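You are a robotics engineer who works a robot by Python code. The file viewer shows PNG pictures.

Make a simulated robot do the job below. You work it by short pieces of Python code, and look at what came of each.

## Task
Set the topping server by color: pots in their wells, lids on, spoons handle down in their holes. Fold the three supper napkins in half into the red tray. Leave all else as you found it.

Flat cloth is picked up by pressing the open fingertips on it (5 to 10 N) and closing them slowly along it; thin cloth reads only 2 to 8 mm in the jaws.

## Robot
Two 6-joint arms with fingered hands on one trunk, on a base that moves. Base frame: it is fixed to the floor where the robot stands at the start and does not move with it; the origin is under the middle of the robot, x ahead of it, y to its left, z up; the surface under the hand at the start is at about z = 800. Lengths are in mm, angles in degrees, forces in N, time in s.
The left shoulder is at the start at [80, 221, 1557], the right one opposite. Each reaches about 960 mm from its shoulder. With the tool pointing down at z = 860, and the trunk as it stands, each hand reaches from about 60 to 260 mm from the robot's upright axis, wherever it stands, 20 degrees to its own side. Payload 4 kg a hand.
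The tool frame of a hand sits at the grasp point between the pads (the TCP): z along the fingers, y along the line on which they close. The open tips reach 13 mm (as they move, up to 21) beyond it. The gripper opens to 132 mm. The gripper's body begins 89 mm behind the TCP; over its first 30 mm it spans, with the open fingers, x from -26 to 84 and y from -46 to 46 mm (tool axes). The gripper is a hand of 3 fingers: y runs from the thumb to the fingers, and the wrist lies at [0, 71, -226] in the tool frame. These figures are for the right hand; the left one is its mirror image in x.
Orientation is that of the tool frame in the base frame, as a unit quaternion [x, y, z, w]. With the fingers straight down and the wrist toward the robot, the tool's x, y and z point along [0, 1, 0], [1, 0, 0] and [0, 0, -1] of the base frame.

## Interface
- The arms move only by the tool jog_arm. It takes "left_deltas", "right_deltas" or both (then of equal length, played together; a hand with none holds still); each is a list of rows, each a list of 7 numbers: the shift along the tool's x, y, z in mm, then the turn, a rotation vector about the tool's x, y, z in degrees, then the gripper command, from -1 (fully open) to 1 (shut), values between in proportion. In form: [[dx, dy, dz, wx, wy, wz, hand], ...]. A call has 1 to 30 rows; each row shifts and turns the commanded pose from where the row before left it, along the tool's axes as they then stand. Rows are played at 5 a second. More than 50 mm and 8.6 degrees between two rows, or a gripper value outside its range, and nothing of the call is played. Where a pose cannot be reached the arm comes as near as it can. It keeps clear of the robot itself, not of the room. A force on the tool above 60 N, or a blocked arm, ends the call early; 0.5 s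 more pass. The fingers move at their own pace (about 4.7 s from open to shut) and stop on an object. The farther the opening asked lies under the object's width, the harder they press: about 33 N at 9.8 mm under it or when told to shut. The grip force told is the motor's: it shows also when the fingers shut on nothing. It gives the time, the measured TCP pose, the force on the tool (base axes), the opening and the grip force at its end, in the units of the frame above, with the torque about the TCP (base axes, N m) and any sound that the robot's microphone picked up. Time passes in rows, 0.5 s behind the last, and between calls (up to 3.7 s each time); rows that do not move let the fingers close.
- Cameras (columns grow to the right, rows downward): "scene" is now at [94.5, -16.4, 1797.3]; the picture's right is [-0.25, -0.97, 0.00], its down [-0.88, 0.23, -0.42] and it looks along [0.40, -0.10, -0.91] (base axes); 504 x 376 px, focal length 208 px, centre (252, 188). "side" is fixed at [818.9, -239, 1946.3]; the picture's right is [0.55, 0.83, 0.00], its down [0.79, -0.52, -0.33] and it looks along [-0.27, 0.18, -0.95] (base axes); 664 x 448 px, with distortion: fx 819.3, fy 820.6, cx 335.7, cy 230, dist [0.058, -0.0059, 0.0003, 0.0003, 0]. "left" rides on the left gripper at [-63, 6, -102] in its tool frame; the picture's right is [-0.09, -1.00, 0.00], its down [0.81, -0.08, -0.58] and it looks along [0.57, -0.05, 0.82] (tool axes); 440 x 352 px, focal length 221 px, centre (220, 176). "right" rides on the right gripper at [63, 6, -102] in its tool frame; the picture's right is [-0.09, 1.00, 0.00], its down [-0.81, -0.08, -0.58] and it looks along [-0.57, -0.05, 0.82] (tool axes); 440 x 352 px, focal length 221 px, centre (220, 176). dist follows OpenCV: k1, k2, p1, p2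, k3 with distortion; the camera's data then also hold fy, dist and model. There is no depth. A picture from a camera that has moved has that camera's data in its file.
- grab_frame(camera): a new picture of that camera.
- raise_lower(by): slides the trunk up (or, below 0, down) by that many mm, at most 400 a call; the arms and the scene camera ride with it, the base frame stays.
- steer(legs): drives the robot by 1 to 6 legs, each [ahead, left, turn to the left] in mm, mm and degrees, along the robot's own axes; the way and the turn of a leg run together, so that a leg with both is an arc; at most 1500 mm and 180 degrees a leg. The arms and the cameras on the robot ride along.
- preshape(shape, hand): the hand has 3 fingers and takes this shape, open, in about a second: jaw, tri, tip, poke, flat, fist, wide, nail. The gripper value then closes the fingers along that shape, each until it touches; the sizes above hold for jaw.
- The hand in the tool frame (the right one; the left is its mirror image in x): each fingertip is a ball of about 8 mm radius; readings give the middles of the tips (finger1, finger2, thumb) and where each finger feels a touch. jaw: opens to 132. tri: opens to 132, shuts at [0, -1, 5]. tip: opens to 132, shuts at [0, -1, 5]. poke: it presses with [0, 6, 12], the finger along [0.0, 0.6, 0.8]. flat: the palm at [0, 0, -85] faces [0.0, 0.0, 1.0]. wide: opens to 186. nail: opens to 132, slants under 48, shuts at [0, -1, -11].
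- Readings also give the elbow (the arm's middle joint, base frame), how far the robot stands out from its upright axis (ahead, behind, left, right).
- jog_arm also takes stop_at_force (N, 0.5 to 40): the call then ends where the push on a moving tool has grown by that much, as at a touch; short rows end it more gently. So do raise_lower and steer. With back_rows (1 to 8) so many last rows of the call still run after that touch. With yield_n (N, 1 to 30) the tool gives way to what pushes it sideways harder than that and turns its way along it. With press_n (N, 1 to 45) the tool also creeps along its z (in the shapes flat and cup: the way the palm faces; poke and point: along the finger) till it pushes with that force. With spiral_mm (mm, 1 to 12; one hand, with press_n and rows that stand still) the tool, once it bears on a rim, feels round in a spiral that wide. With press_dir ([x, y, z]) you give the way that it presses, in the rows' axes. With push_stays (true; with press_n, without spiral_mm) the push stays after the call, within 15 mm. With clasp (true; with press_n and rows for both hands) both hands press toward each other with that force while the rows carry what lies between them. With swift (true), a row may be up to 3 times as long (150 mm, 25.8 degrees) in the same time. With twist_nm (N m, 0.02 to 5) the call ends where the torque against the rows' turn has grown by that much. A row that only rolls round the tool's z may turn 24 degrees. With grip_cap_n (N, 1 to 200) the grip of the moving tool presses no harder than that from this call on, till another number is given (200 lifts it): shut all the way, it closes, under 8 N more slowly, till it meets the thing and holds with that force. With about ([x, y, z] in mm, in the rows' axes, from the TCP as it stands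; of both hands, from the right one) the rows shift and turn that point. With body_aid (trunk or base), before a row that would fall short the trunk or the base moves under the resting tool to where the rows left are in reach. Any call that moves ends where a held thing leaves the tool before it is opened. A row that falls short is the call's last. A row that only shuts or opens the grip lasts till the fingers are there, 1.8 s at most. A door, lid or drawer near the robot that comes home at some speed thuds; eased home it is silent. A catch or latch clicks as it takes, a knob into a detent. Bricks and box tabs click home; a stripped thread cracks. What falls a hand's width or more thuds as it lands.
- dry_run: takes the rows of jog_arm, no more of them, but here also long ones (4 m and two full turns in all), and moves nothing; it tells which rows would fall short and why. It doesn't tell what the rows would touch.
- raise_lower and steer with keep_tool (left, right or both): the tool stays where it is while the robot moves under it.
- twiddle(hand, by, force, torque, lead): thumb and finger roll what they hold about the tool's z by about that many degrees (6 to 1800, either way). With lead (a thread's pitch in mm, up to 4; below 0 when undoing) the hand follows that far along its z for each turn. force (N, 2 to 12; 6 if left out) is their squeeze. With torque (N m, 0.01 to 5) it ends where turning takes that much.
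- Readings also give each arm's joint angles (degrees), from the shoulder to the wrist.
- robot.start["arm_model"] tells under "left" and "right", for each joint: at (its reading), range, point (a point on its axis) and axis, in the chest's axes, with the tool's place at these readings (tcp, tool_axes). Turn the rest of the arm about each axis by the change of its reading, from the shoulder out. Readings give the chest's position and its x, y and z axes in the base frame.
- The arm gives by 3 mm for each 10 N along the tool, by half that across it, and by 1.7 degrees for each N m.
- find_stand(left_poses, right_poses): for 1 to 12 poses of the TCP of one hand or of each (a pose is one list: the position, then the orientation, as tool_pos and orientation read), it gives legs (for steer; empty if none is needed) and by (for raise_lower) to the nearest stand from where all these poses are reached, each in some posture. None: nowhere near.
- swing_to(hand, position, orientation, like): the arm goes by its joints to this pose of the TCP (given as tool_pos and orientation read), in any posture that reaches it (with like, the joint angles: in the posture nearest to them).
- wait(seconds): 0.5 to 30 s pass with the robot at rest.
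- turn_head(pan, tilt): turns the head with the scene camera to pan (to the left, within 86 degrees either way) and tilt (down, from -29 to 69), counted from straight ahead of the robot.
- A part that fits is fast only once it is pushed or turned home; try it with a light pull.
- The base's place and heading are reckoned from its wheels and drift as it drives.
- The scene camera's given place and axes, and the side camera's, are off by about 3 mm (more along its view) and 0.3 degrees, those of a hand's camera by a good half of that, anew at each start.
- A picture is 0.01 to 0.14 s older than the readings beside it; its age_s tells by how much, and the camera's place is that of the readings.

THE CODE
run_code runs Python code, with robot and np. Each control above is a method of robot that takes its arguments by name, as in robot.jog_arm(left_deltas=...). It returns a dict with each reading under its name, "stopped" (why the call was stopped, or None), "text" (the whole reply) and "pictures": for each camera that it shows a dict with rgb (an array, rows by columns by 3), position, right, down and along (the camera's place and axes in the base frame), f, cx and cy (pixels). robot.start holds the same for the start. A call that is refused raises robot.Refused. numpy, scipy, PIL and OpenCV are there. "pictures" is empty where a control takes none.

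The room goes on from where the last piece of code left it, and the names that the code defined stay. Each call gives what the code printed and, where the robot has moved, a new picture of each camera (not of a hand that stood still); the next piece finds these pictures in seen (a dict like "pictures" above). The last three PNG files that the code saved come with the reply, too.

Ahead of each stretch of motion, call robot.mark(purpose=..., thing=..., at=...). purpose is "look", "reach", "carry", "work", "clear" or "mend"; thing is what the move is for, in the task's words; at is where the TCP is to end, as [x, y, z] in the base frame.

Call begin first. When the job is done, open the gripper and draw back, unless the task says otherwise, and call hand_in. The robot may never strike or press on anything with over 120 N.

Request:
begin()

```text
The code runs in /workdir/runs/start0.
time: 0.0
left_tool_pos: [558.3, 99.9, 911.9]
left_orientation: [0.707, 0.707, 0.0, 0.0]
left_contact_force: [0.0, 0.0, 0.0]
left_ft_torque: [0.0, 0.0, 0.0]
left_grip_width: 131.9
left_grip_force: 0.1
left_shape: jaw
left_fingertips: [[-11.9, 73.9, 5.1], [12.3, 74.9, 5.1], [0.0, -75.0, 3.4]]
left_joint angles: [-12.4, 33.3, 0.0, 41.8, 8.7, -114.0, 13.2]
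left_elbow: [312.0, 170.0, 1264.0]
right_tool_pos: [566.3, -376.8, 934.0]
right_orientation: [0.707, 0.707, 0.0, -0.001]
right_contact_force: [0.0, 0.0, 0.0]
right_ft_torque: [0.0, 0.0, 0.0]
right_grip_width: 131.9
right_grip_force: 0.1
right_shape: jaw
right_fingertips: [[12.2, 73.5, 5.7], [-12.7, 73.3, 4.8], [0.1, -74.3, 4.1]]
right_joint angles: [15.7, 35.7, 0.0, 41.5, -11.1, -115.7, -17.0]
right_elbow: [320.0, -288.0, 1274.0]
trunk travel left (down, up): [-809.0, 31.0]
robot x, y, heading: [0.9, -0.5, 0.1]
stands out: [700.0, 290.0, 300.0, 430.0]
chest position: [5.2, -1.2, 1556.6]
chest axes: [[1.0, 0.0, -0.0033], [0.0, 1.0, 0.0008], [0.0033, -0.0008, 1.0]]
head pan, tilt: [-14.4, 65.2]
at 0 s; pictures: scene, right, left, side
```

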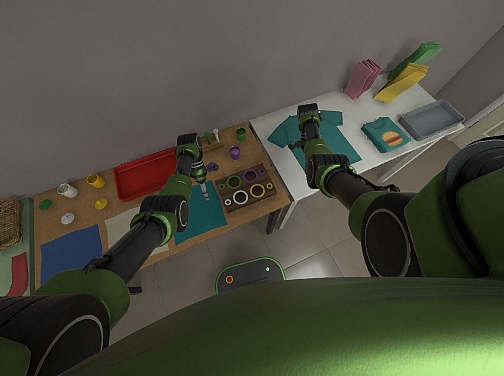

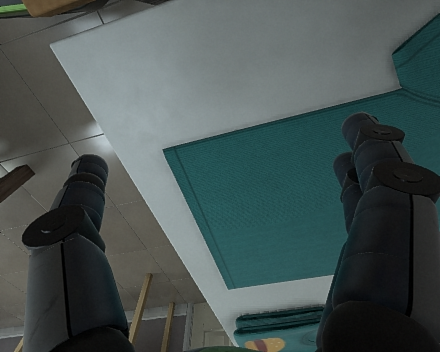

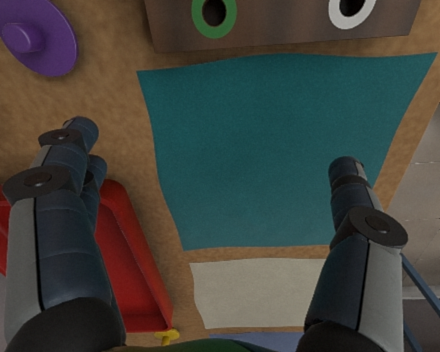

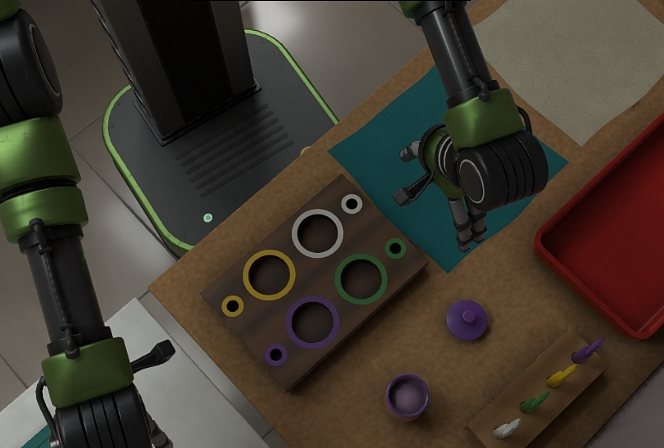

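```python
from PIL import Image
import numpy as np, cv2, json
st=robot.start
print(st.keys())
for k,v in st.items():
    if k not in('pictures','text'): print(k, v)
P0=st['pictures']
for c,p in P0.items():
    print(c,{k:v for k,v in p.items() if k!='rgb'})
def up(img,s,name,box=None):
    if box: img=img[box[1]:box[3],box[0]:box[2]]
    Image.fromarray(cv2.resize(img,None,fx=s,fy=s,interpolation=cv2.INTER_CUBIC)).save(name)
up(P0['scene']['rgb'],3,'a.png')
up(P0['side']['rgb'],2.4,'b.png')
up(P0['scene']['rgb'],5,'c.png',(0,100,300,330))
```

```text
dict_keys(['stopped', 'text', 'time', 'left_tool_pos', 'left_orientation', 'left_contact_force', 'left_ft_torque', 'left_grip_width', 'left_grip_force', 'left_shape', 'left_fingertips', 'left_joint angles', 'left_elbow', 'right_tool_pos', 'right_orientation', 'right_contact_force', 'right_ft_torque', 'right_grip_width', 'right_grip_force', 'right_shape', 'right_fingertips', 'right_joint angles', 'right_elbow', 'trunk travel left (down, up)', 'robot x, y, heading', 'stands out', 'chest position', 'chest axes', 'head pan, tilt', 'pictures', 'arm_model'])
stopped None
time 0.0
left_tool_pos [558.3, 99.9, 911.9]
left_orientation [0.707, 0.707, 0.0, 0.0]
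left_contact_force [0.0, 0.0, 0.0]
left_ft_torque [0.0, 0.0, 0.0]
left_grip_width 131.9
left_grip_force 0.1
left_shape jaw
left_fingertips [[-11.9, 73.9, 5.1], [12.3, 74.9, 5.1], [0.0, -75.0, 3.4]]
left_joint angles [-12.4, 33.3, 0.0, 41.8, 8.7, -114.0, 13.2]
left_elbow [312.0, 170.0, 1264.0]
right_tool_pos [566.3, -376.8, 934.0]
right_orientation [0.707, 0.707, 0.0, -0.001]
right_contact_force [0.0, 0.0, 0.0]
right_ft_torque [0.0, 0.0, 0.0]
right_grip_width 131.9
right_grip_force 0.1
right_shape jaw
right_fingertips [[12.2, 73.5, 5.7], [-12.7, 73.3, 4.8], [0.1, -74.3, 4.1]]
right_joint angles [15.7, 35.7, 0.0, 41.5, -11.1, -115.7, -17.0]
right_elbow [320.0, -288.0, 1274.0]
trunk travel left (down, up) [-809.0, 31.0]
robot x, y, heading [0.9, -0.5, 0.1]
stands out [700.0, 290.0, 300.0, 430.0]
chest position [5.2, -1.2, 1556.6]
chest axes [[1.0, 0.0, -0.0033], [0.0, 1.0, 0.0008], [0.0033, -0.0008, 1.0]]
head pan, tilt [-14.4, 65.2]
arm_model {'left': {'at': [-12.41, 33.3, 0.0, 41.8, 8.73, -114.01, 13.16], 'range': [[-107.0, 107.0], [-66.0, 124.0], [0.0, 0.0], [2.0, 147.0], [-164.0, 164.0], [-115.0, 115.0], [-172.0, 172.0]], 'point': [[74.5, 222.1, 103.8], [74.8, 222.0, 0.2], [135.5, 208.7, -93.6], [307.9, 170.7, -291.5], [401.8, 150.0, -356.0], [621.5, 101.7, -415.1], [576.9, 101.6, -469.0]], 'axis': [[-0.0033, 0.0008, 1.0], [-0.2149, -0.9766, 0.0], [0.0, 0.0, 0.0], [-0.2149, -0.9766, 0.0], [-0.9446, 0.2079, 0.2539], [-0.1748, -0.9736, 0.1468], [0.6381, 0.0015, 0.77]], 'slides': [False, False, False, False, False, False, False], 'tcp': [552.2, 101.3, -641.1], 'tool_axes': [[-0.0004, 1.0, -0.0016], [1.0, 0.0005, 0.0062], [0.0062, -0.0016, -1.0]]}, 'right': {'at': [15.66, 35.71, 0.0, 41.54, -11.09, -115.67, -17.03], 'range': [[-107.0, 107.0], [-66.0, 124.0], [0.0, 0.0], [2.0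, 147.0], [-164.0, 164.0], [-115.0, 115.0], [-172.0, 172.0]], 'point': [[74.5, -219.6, 104.2], [74.8, -219.6, 0.6], [138.4, -237.4, -90.6], [316.2, -287.3, -280.9], [411.1, -313.9, -341.7], [629.7, -375.2, -392.3], [585.0, -375.2, -446.1]], 'axis': [[0.0033, -0.0008, -1.0], [-0.27, -0.9629, -0.0002], [0.0, 0.0, 0.0], [-0.27, -0.9629, -0.0002], [0.9399, -0.2635, -0.2173], [-0.2247, -0.9562, 0.1876], [-0.6389, -0.0008, -0.7693]], 'slides': [False, False, False, False, False, False, False], 'tcp': [560.1, -375.3, -618.2], 'tool_axes': [[-0.0006, 1.0, -0.0005], [1.0, 0.0006, 0.005], [0.005, -0.0005, -1.0]]}}
scene {'position': array([  94.5,  -16.4, 1797.3]), 'right': array([-2.488e-01, -9.686e-01,  1.000e-04]), 'down': array([-0.8808,  0.2262, -0.4159]), 'along': array([ 0.4028, -0.1035, -0.9094]), 'f': 208.3, 'cx': 252.0, 'cy': 188.0, 'age_s': 0.036}
right {'position': array([ 572.6, -313.5, 1037.1]), 'right': array([ 0.9957, -0.092 , -0.0021]), 'down': array([-0.074 , -0.815 ,  0.5747]), 'along': array([-0.0546, -0.5722, -0.8183]), 'f': 220.8, 'cx': 220.0, 'cy': 176.0, 'age_s': 0.034}
left {'position': array([ 563.1,   37.5, 1014.3]), 'right': array([-0.9957, -0.0934,  0.001 ]), 'down': array([-0.0758,  0.8147,  0.5749]), 'along': array([-0.0545,  0.5723, -0.8182]), 'f': 220.8, 'cx': 220.0, 'cy': 176.0, 'age_s': 0.042}
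side {'position': array([ 818.9, -239. , 1946.3]), 'right': array([0.5529, 0.8332, 0.    ]), 'down': array([ 0.7876, -0.5227, -0.3263]), 'along': array([-0.2719,  0.1804, -0.9453]), 'f': 819.3, 'cx': 335.7, 'cy': 230.0, 'fy': 820.6, 'dist': array([ 0.058 , -0.0059,  0.0003,  0.0003,  0.    ]), 'model': 'radial', 'age_s': 0.019}
at 0 s; pictures: a.png, b.png, c.png
```

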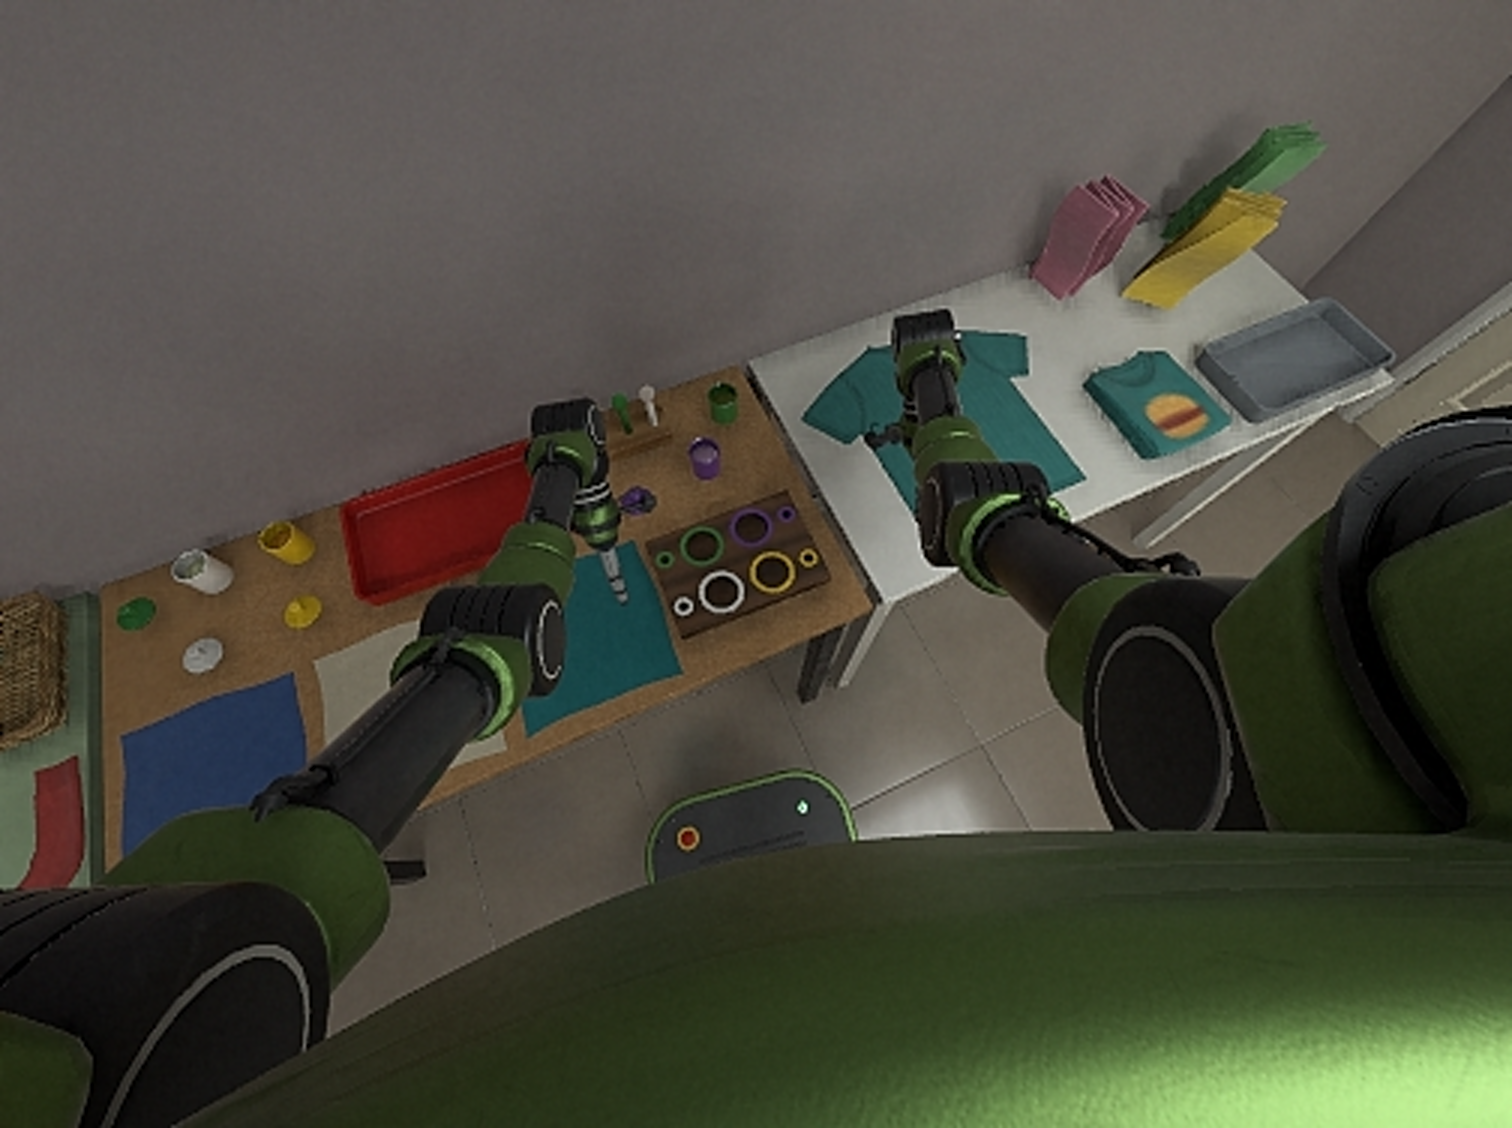

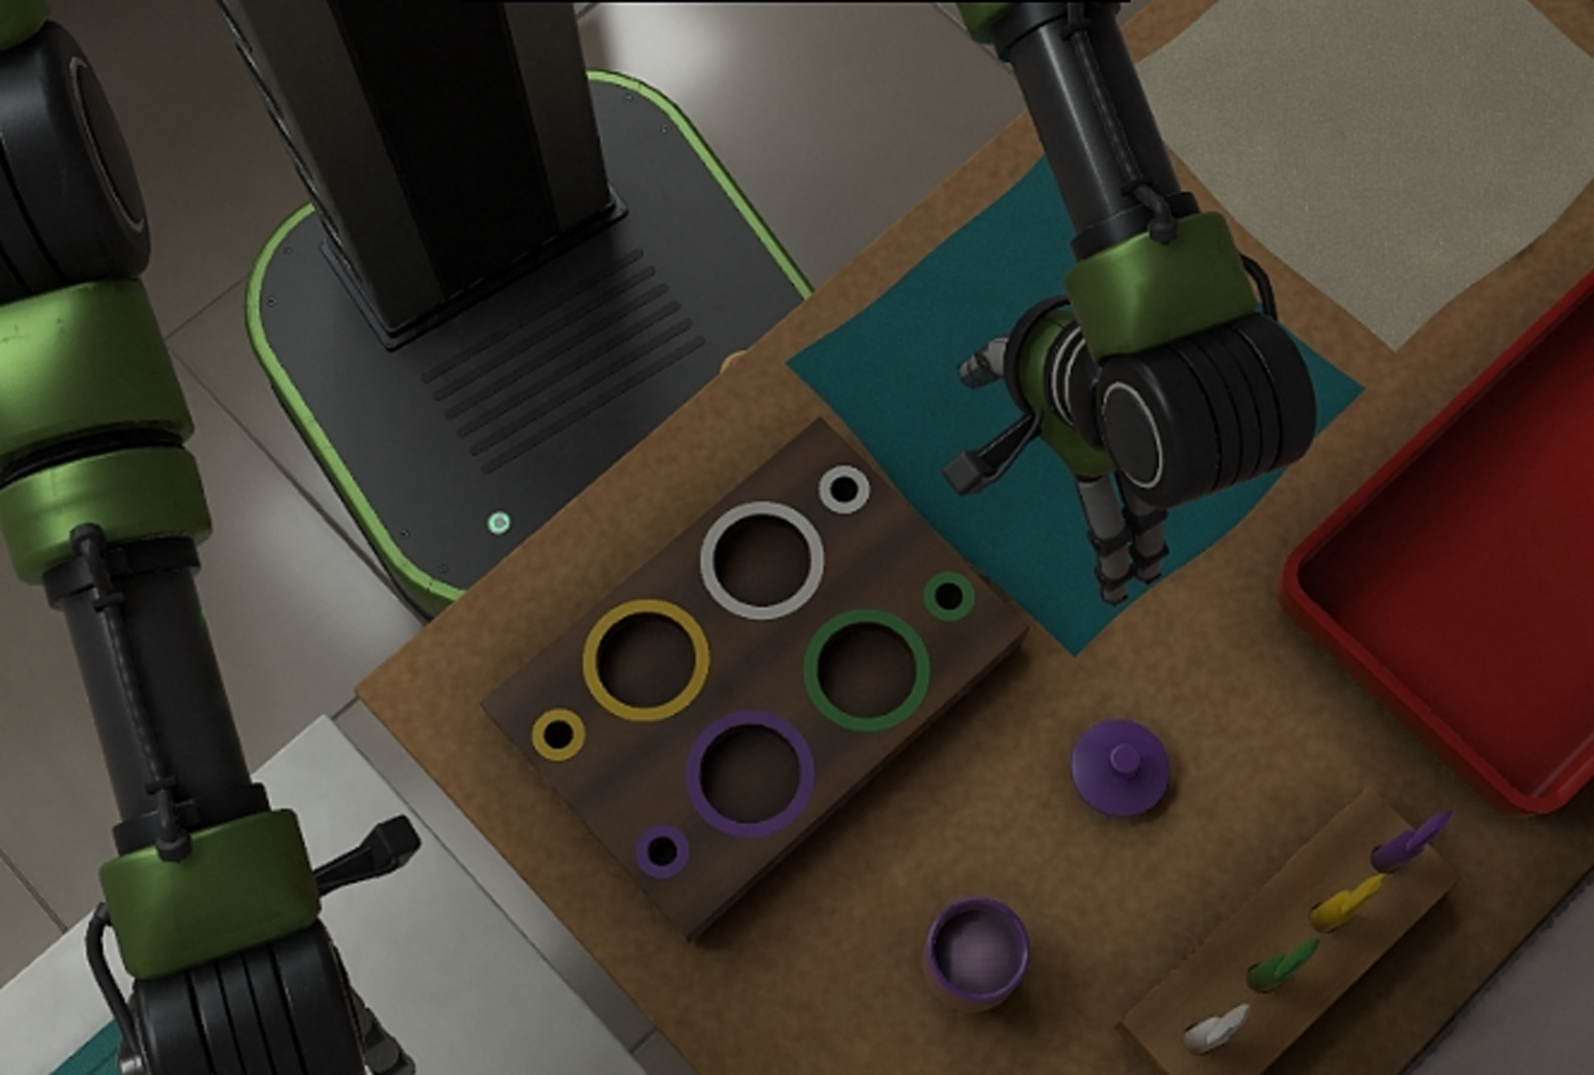

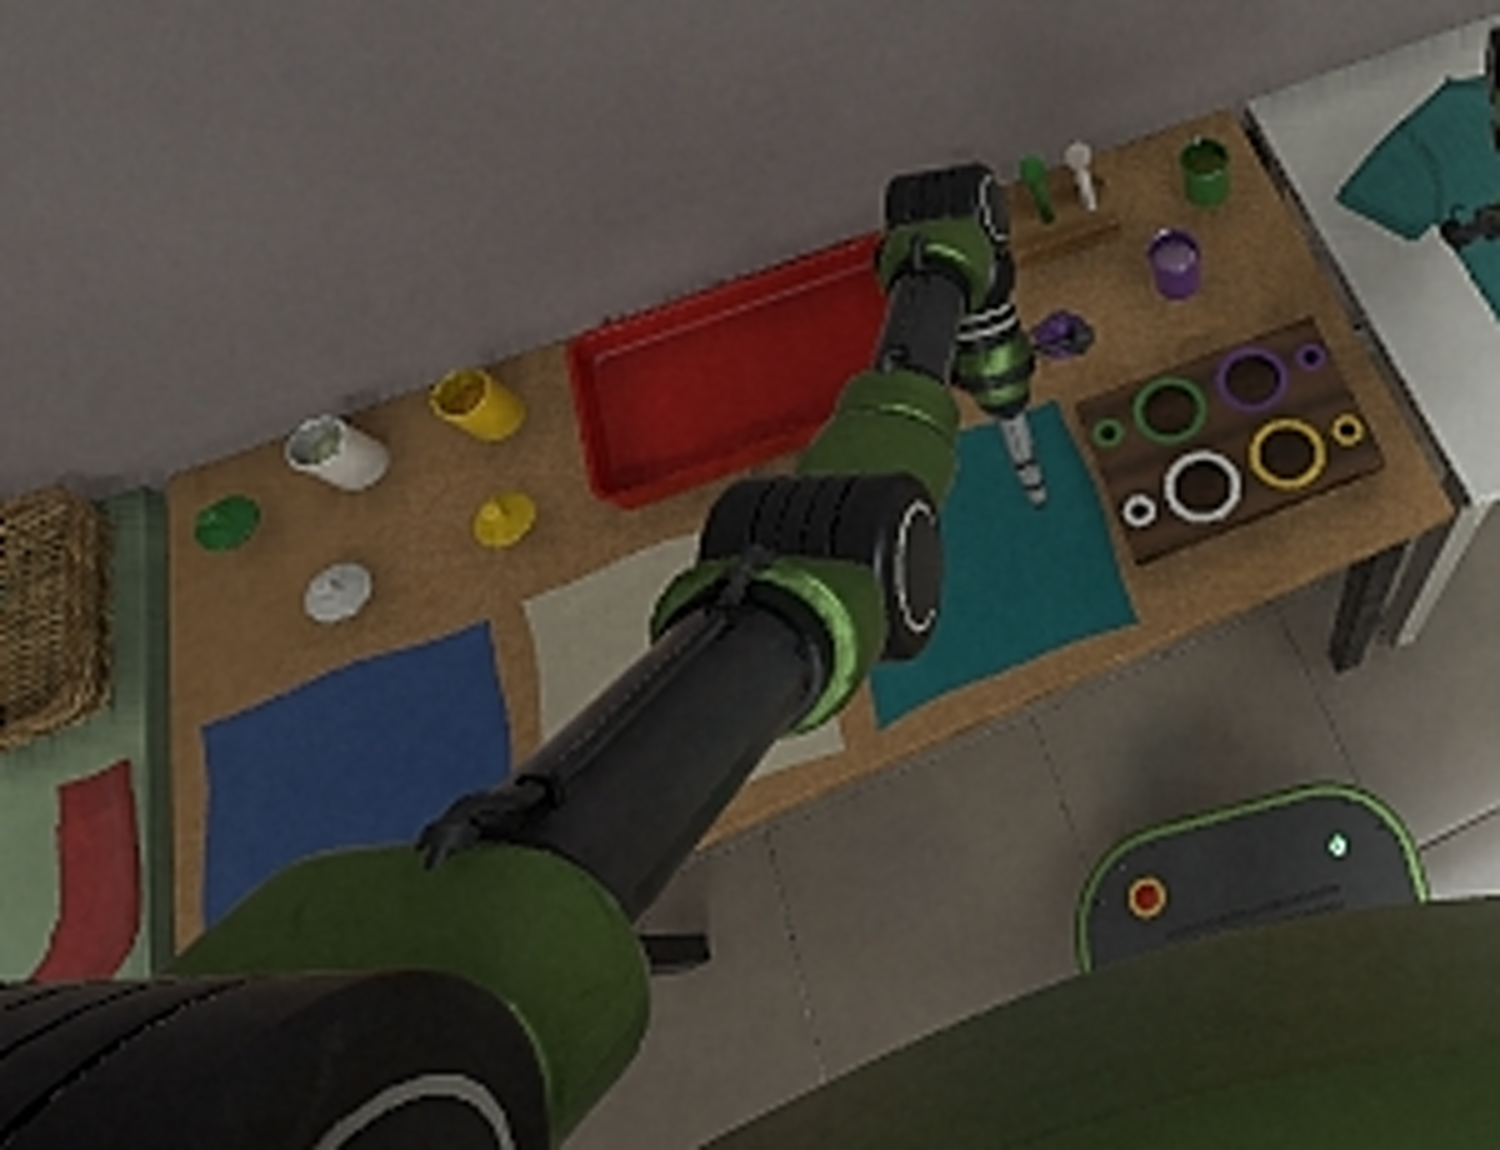

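```python
from scipy.spatial.transform import Rotation as Rot
from scipy.optimize import least_squares
def proj(p,X):
    X=np.asarray(X,float); d=X-p['position']
    r=p['right']/np.linalg.norm(p['right']); dn=p['down']/np.linalg.norm(p['down']); a=p['along']/np.linalg.norm(p['along'])
    z=d@a; x=d@r/z; y=d@dn/z
    if 'dist' in p and p['dist'] is not None:
        k1,k2,p1,p2,k3=p['dist']; r2=x*x+y*y; s=1+k1*r2+k2*r2**2+k3*r2**3
        x,y=x*s+2*p1*x*y+p2*(r2+2*x*x), y*s+p1*(r2+2*y*y)+2*p2*x*y
    return np.stack([p['cx']+p['f']*x,p['cy']+p.get('fy',p['f'])*y],-1)
def ray(p,u,v):
    x=(u-p['cx'])/p['f']; y=(v-p['cy'])/p.get('fy',p['f'])
    if 'dist' in p and p['dist'] is not None:
        q=cv2.undistortPoints(np.array([[[x,y]]],float),np.eye(3),np.array(p['dist']))[0,0]; x,y=q
    d=p['along']+x*p['right']+y*p['down']; return d/np.linalg.norm(d)
def bp(p,u,v,z):
    d=ray(p,u,v); return p['position']+d*(z-p['position'][2])/d[2]
def tri(obs):
    A=np.zeros((3,3));b=np.zeros(3)
    for p,u,v in obs:
        d=ray(p,u,v);M=np.eye(3)-np.outer(d,d);A+=M;b+=M@p['position']
    X=np.linalg.solve(A,b)
    return X,[np.round(proj(p,X)-[u,v],1) for p,u,v in obs]
def ortho(p,z,xr,yr,s,name=None,grid=50,gain=1.0):
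    # image up = +x, left = +y ; s px per mm
    H=int((xr[1]-xr[0])*s);W=int((yr[1]-yr[0])*s)
    xs=xr[1]-(np.arange(H)+.5)/s; ys=yr[1]-(np.arange(W)+.5)/s
    X=np.stack(list(np.meshgrid(xs,ys,indexing='ij'))+[np.full((H,W),z)],-1)
    uv=proj(p,X).astype(np.float32)
    uv[((X-p['position'])@p['along'])<1]=-100
    im=cv2.remap(p['rgb'],uv[...,0]-OFF,uv[...,1]-OFF,cv2.INTER_CUBIC)
    im=np.clip(im*float(gain),0,255).astype(np.uint8)
    if grid:
        im2=im.copy()
        for x in range(int(np.ceil(xr[0]/grid))*grid,int(xr[1]),grid):
            r=int((xr[1]-x)*s);cv2.line(im2,(0,r),(W,r),(255,255,255),1)
        for y in range(int(np.ceil(yr[0]/grid))*grid,int(yr[1]),grid):
            c=int((yr[1]-y)*s);cv2.line(im2,(c,0),(c,H),(255,255,255),1)
        im=cv2.addWeighted(im,.75,im2,.25,0)
        for x in range(int(np.ceil(xr[0]/grid))*grid,int(xr[1]),grid):
            r=int((xr[1]-x)*s);cv2.putText(im,str(x),(2,r-2),0,.45,(255,255,0),1)
        for y in range(int(np.ceil(yr[0]/grid))*grid,int(yr[1]),grid):
            c=int((yr[1]-y)*s);cv2.putText(im,str(y),(c+2,12),0,.45,(255,255,0),1)
    if name: Image.fromarray(im).save(name)
    return im
OFF=0.5
ortho(P0['scene'],800,(250,1000),(-450,1100),1.0,'a.png',gain=1.4)
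ortho(P0['side'],800,(300,950),(-400,550),1.6,'b.png',gain=1.5)
up(np.clip(P0['left']['rgb']*1.5,0,255).astype(np.uint8),3,'c.png')
```

```text
at 0 s; pictures: a.png, b.png, c.png
```

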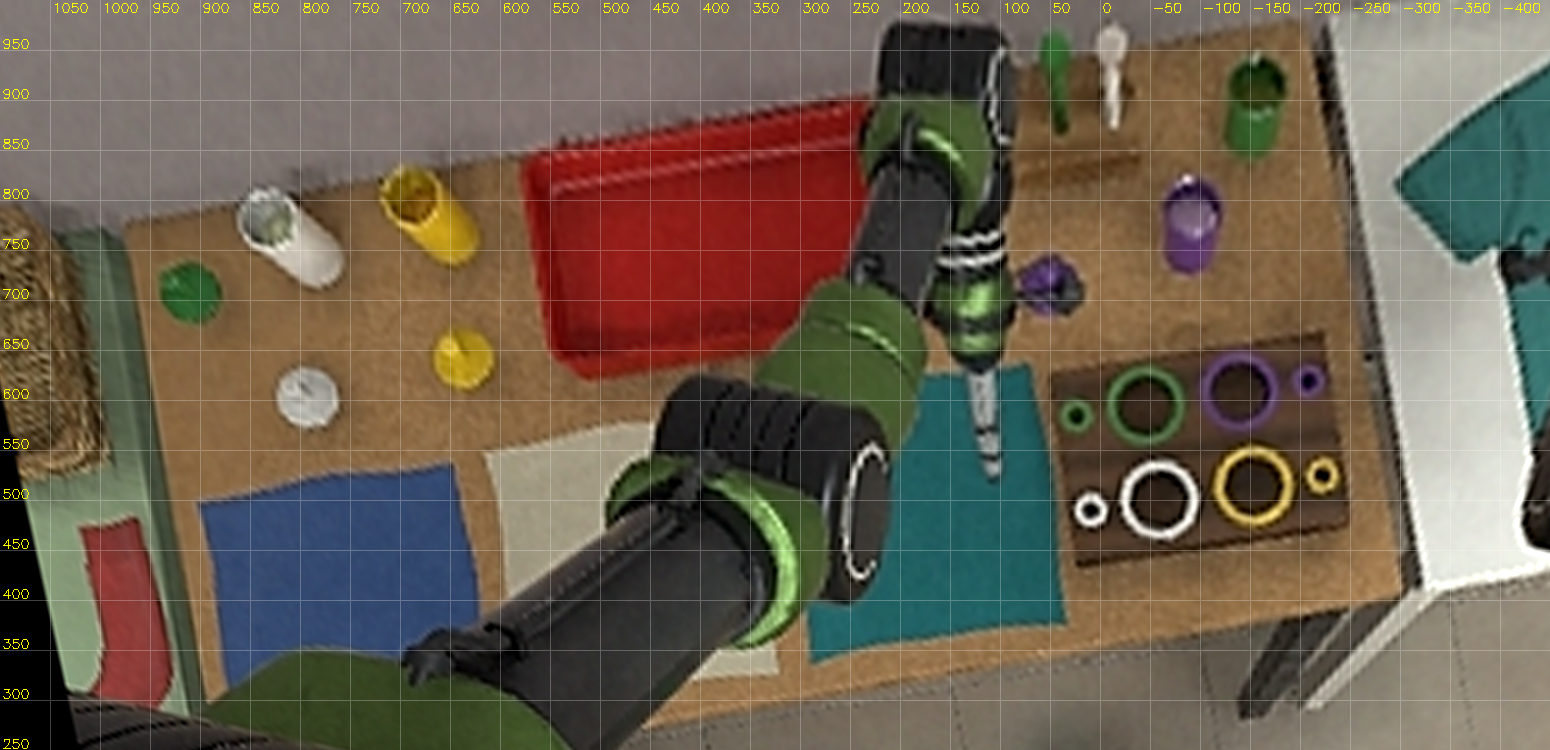

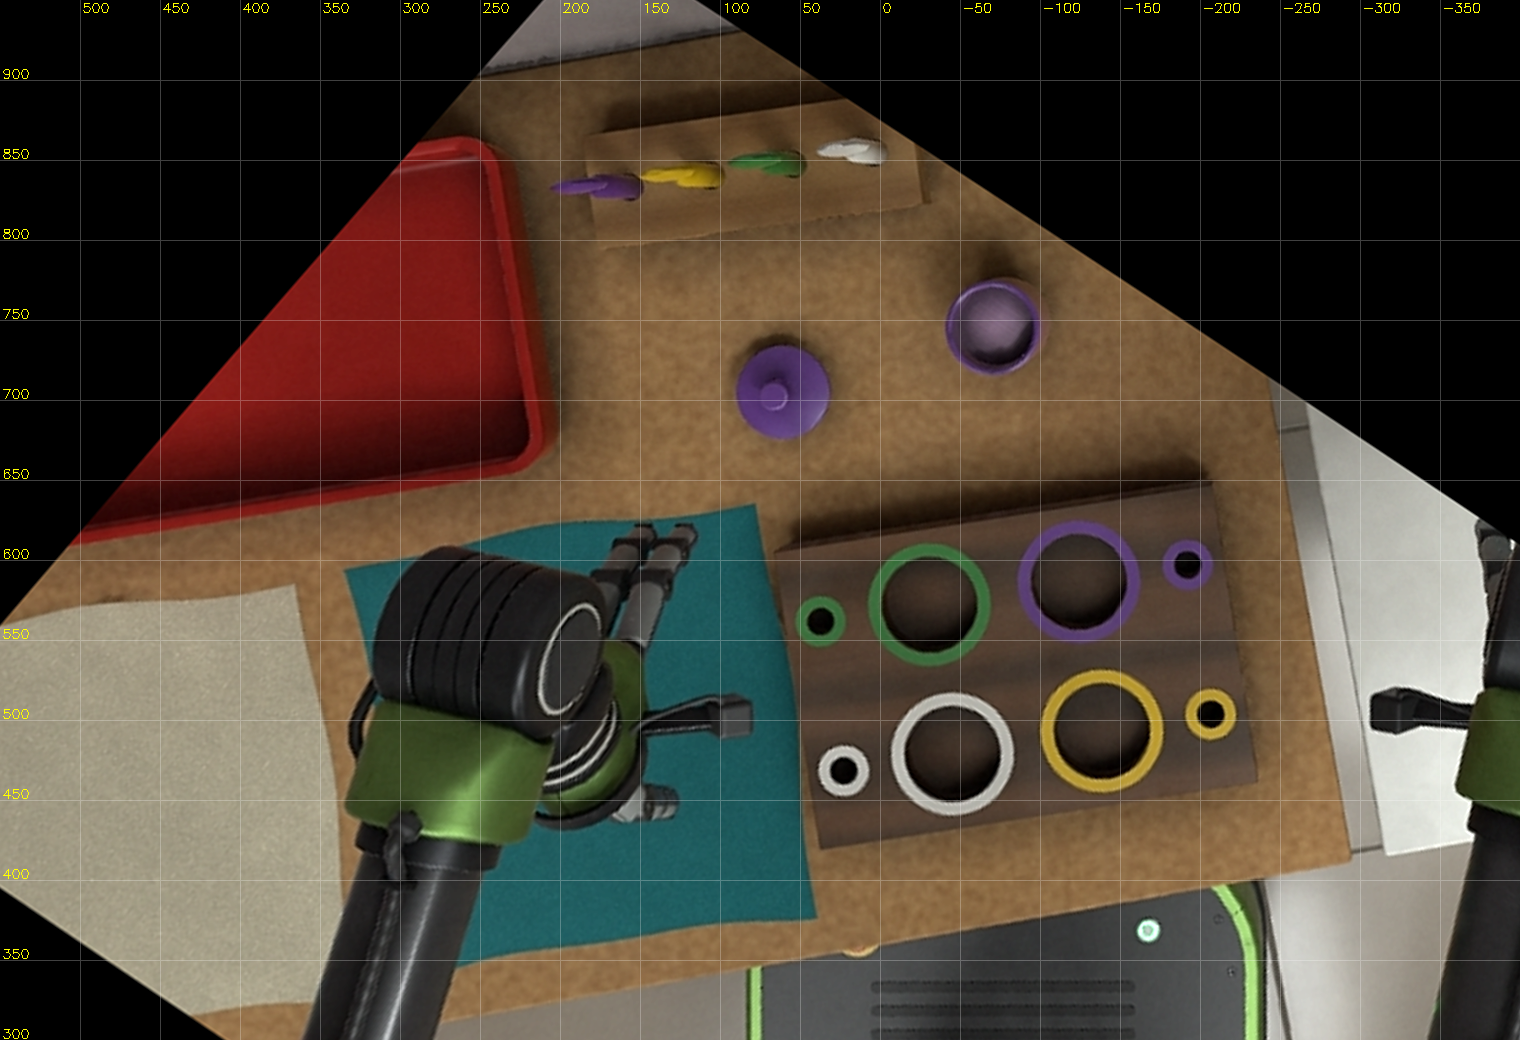

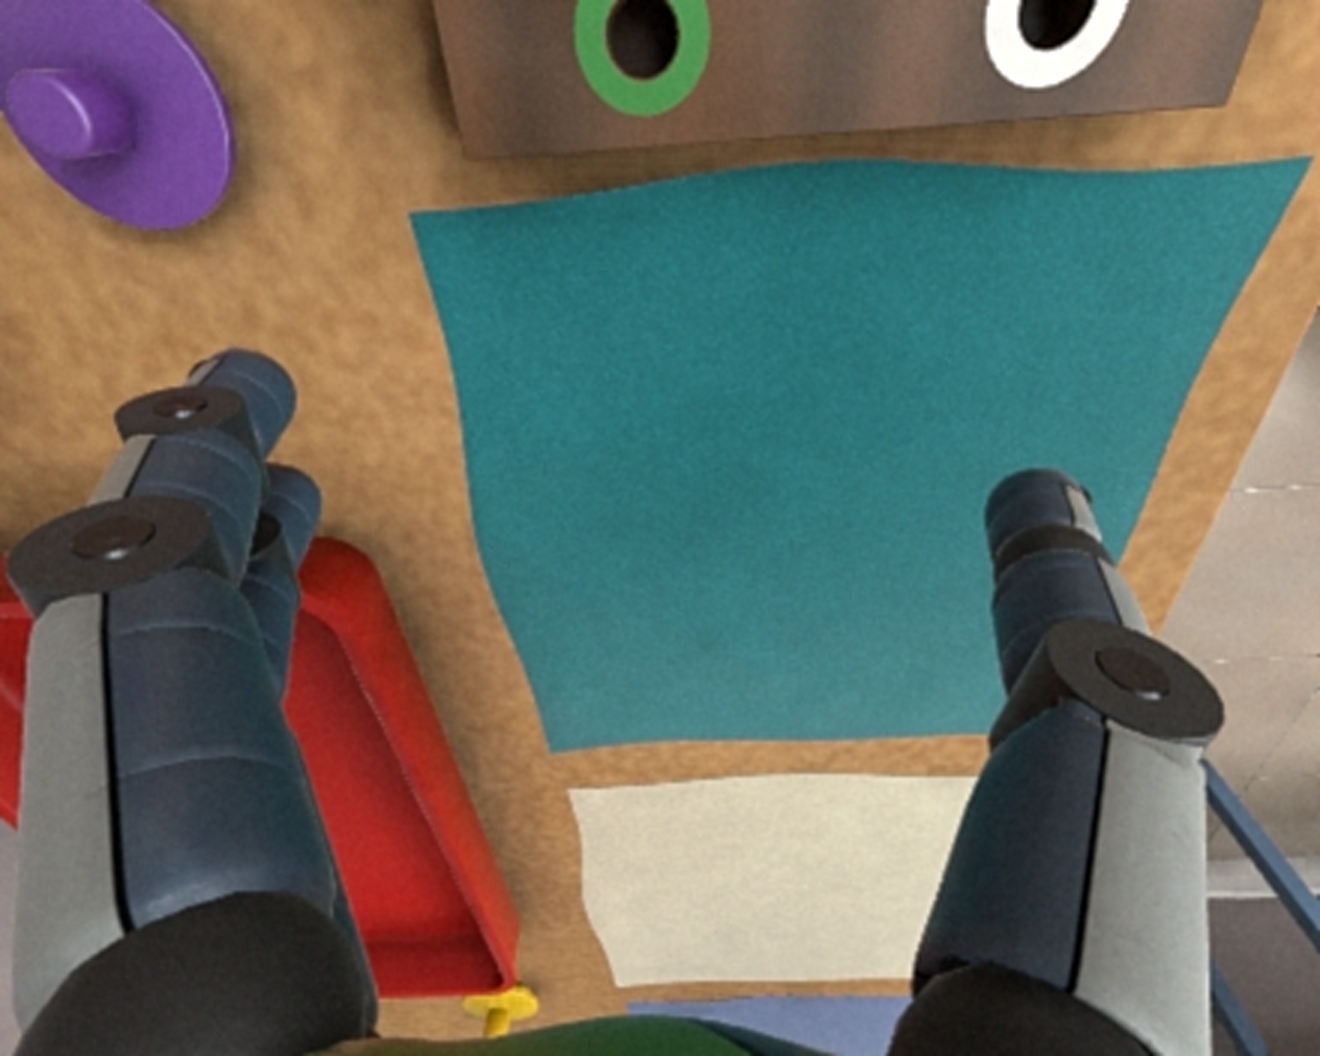

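```python
def avg(cam,n=8):
    ps=[robot.grab_frame(camera=cam)['pictures'][cam] for i in range(n)]
    p=dict(ps[-1]); p['rgb']=np.mean([q['rgb'].astype(float) for q in ps],0).round().astype(np.uint8); return p
def zoom(p,box,s,name=None,gain=1.4,pts=None,step=10):
    x0,y0,x1,y1=box
    im=cv2.resize(np.clip(p['rgb'][y0:y1,x0:x1]*float(gain),0,255).astype(np.uint8),None,fx=s,fy=s,interpolation=cv2.INTER_CUBIC)
    H,W=im.shape[:2]
    for x in range(int(np.ceil(x0/step))*step,x1,step):
        c=int((x-x0)*s);cv2.line(im,(c,0),(c,8),(255,255,0),1);cv2.line(im,(c,H-8),(c,H),(255,255,0),1);cv2.putText(im,str(x),(c+2,20),0,.4,(255,255,0),1)
    for y in range(int(np.ceil(y0/step))*step,y1,step):
        r=int((y-y0)*s);cv2.line(im,(0,r),(8,r),(255,255,0),1);cv2.line(im,(W-8,r),(W,r),(255,255,0),1);cv2.putText(im,str(y),(10,r+4),0,.4,(255,255,0),1)
    if pts is not None:
        for q in pts:
            q=np.asarray(q,float)
            if q.ndim==1:
                u,v=proj(p,q); cv2.drawMarker(im,(int((u-x0)*s),int((v-y0)*s)),(0,255,255),cv2.MARKER_CROSS,9,1)
            else:
                uv=((proj(p,q)-[x0,y0])*s).round().astype(np.int32); cv2.polylines(im,[uv],False,(0,255,255),1,cv2.LINE_AA)
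    if name: Image.fromarray(im).save(name)
    return im
S0=avg('side');H0=avg('scene');L0=avg('left');R0=avg('right')
print(np.abs(S0['rgb'].astype(int)-P0['side']['rgb']).mean())
zoom(S0,(370,285,630,448),6,'a.png',1.8)
zoom(H0,(190,115,300,220),11,'b.png',1.6)
zoom(H0,(25,155,135,240),12,'c.png',1.5)
```

```text
0.5560579371055652
at 0 s; pictures: a.png, b.png, c.png
```

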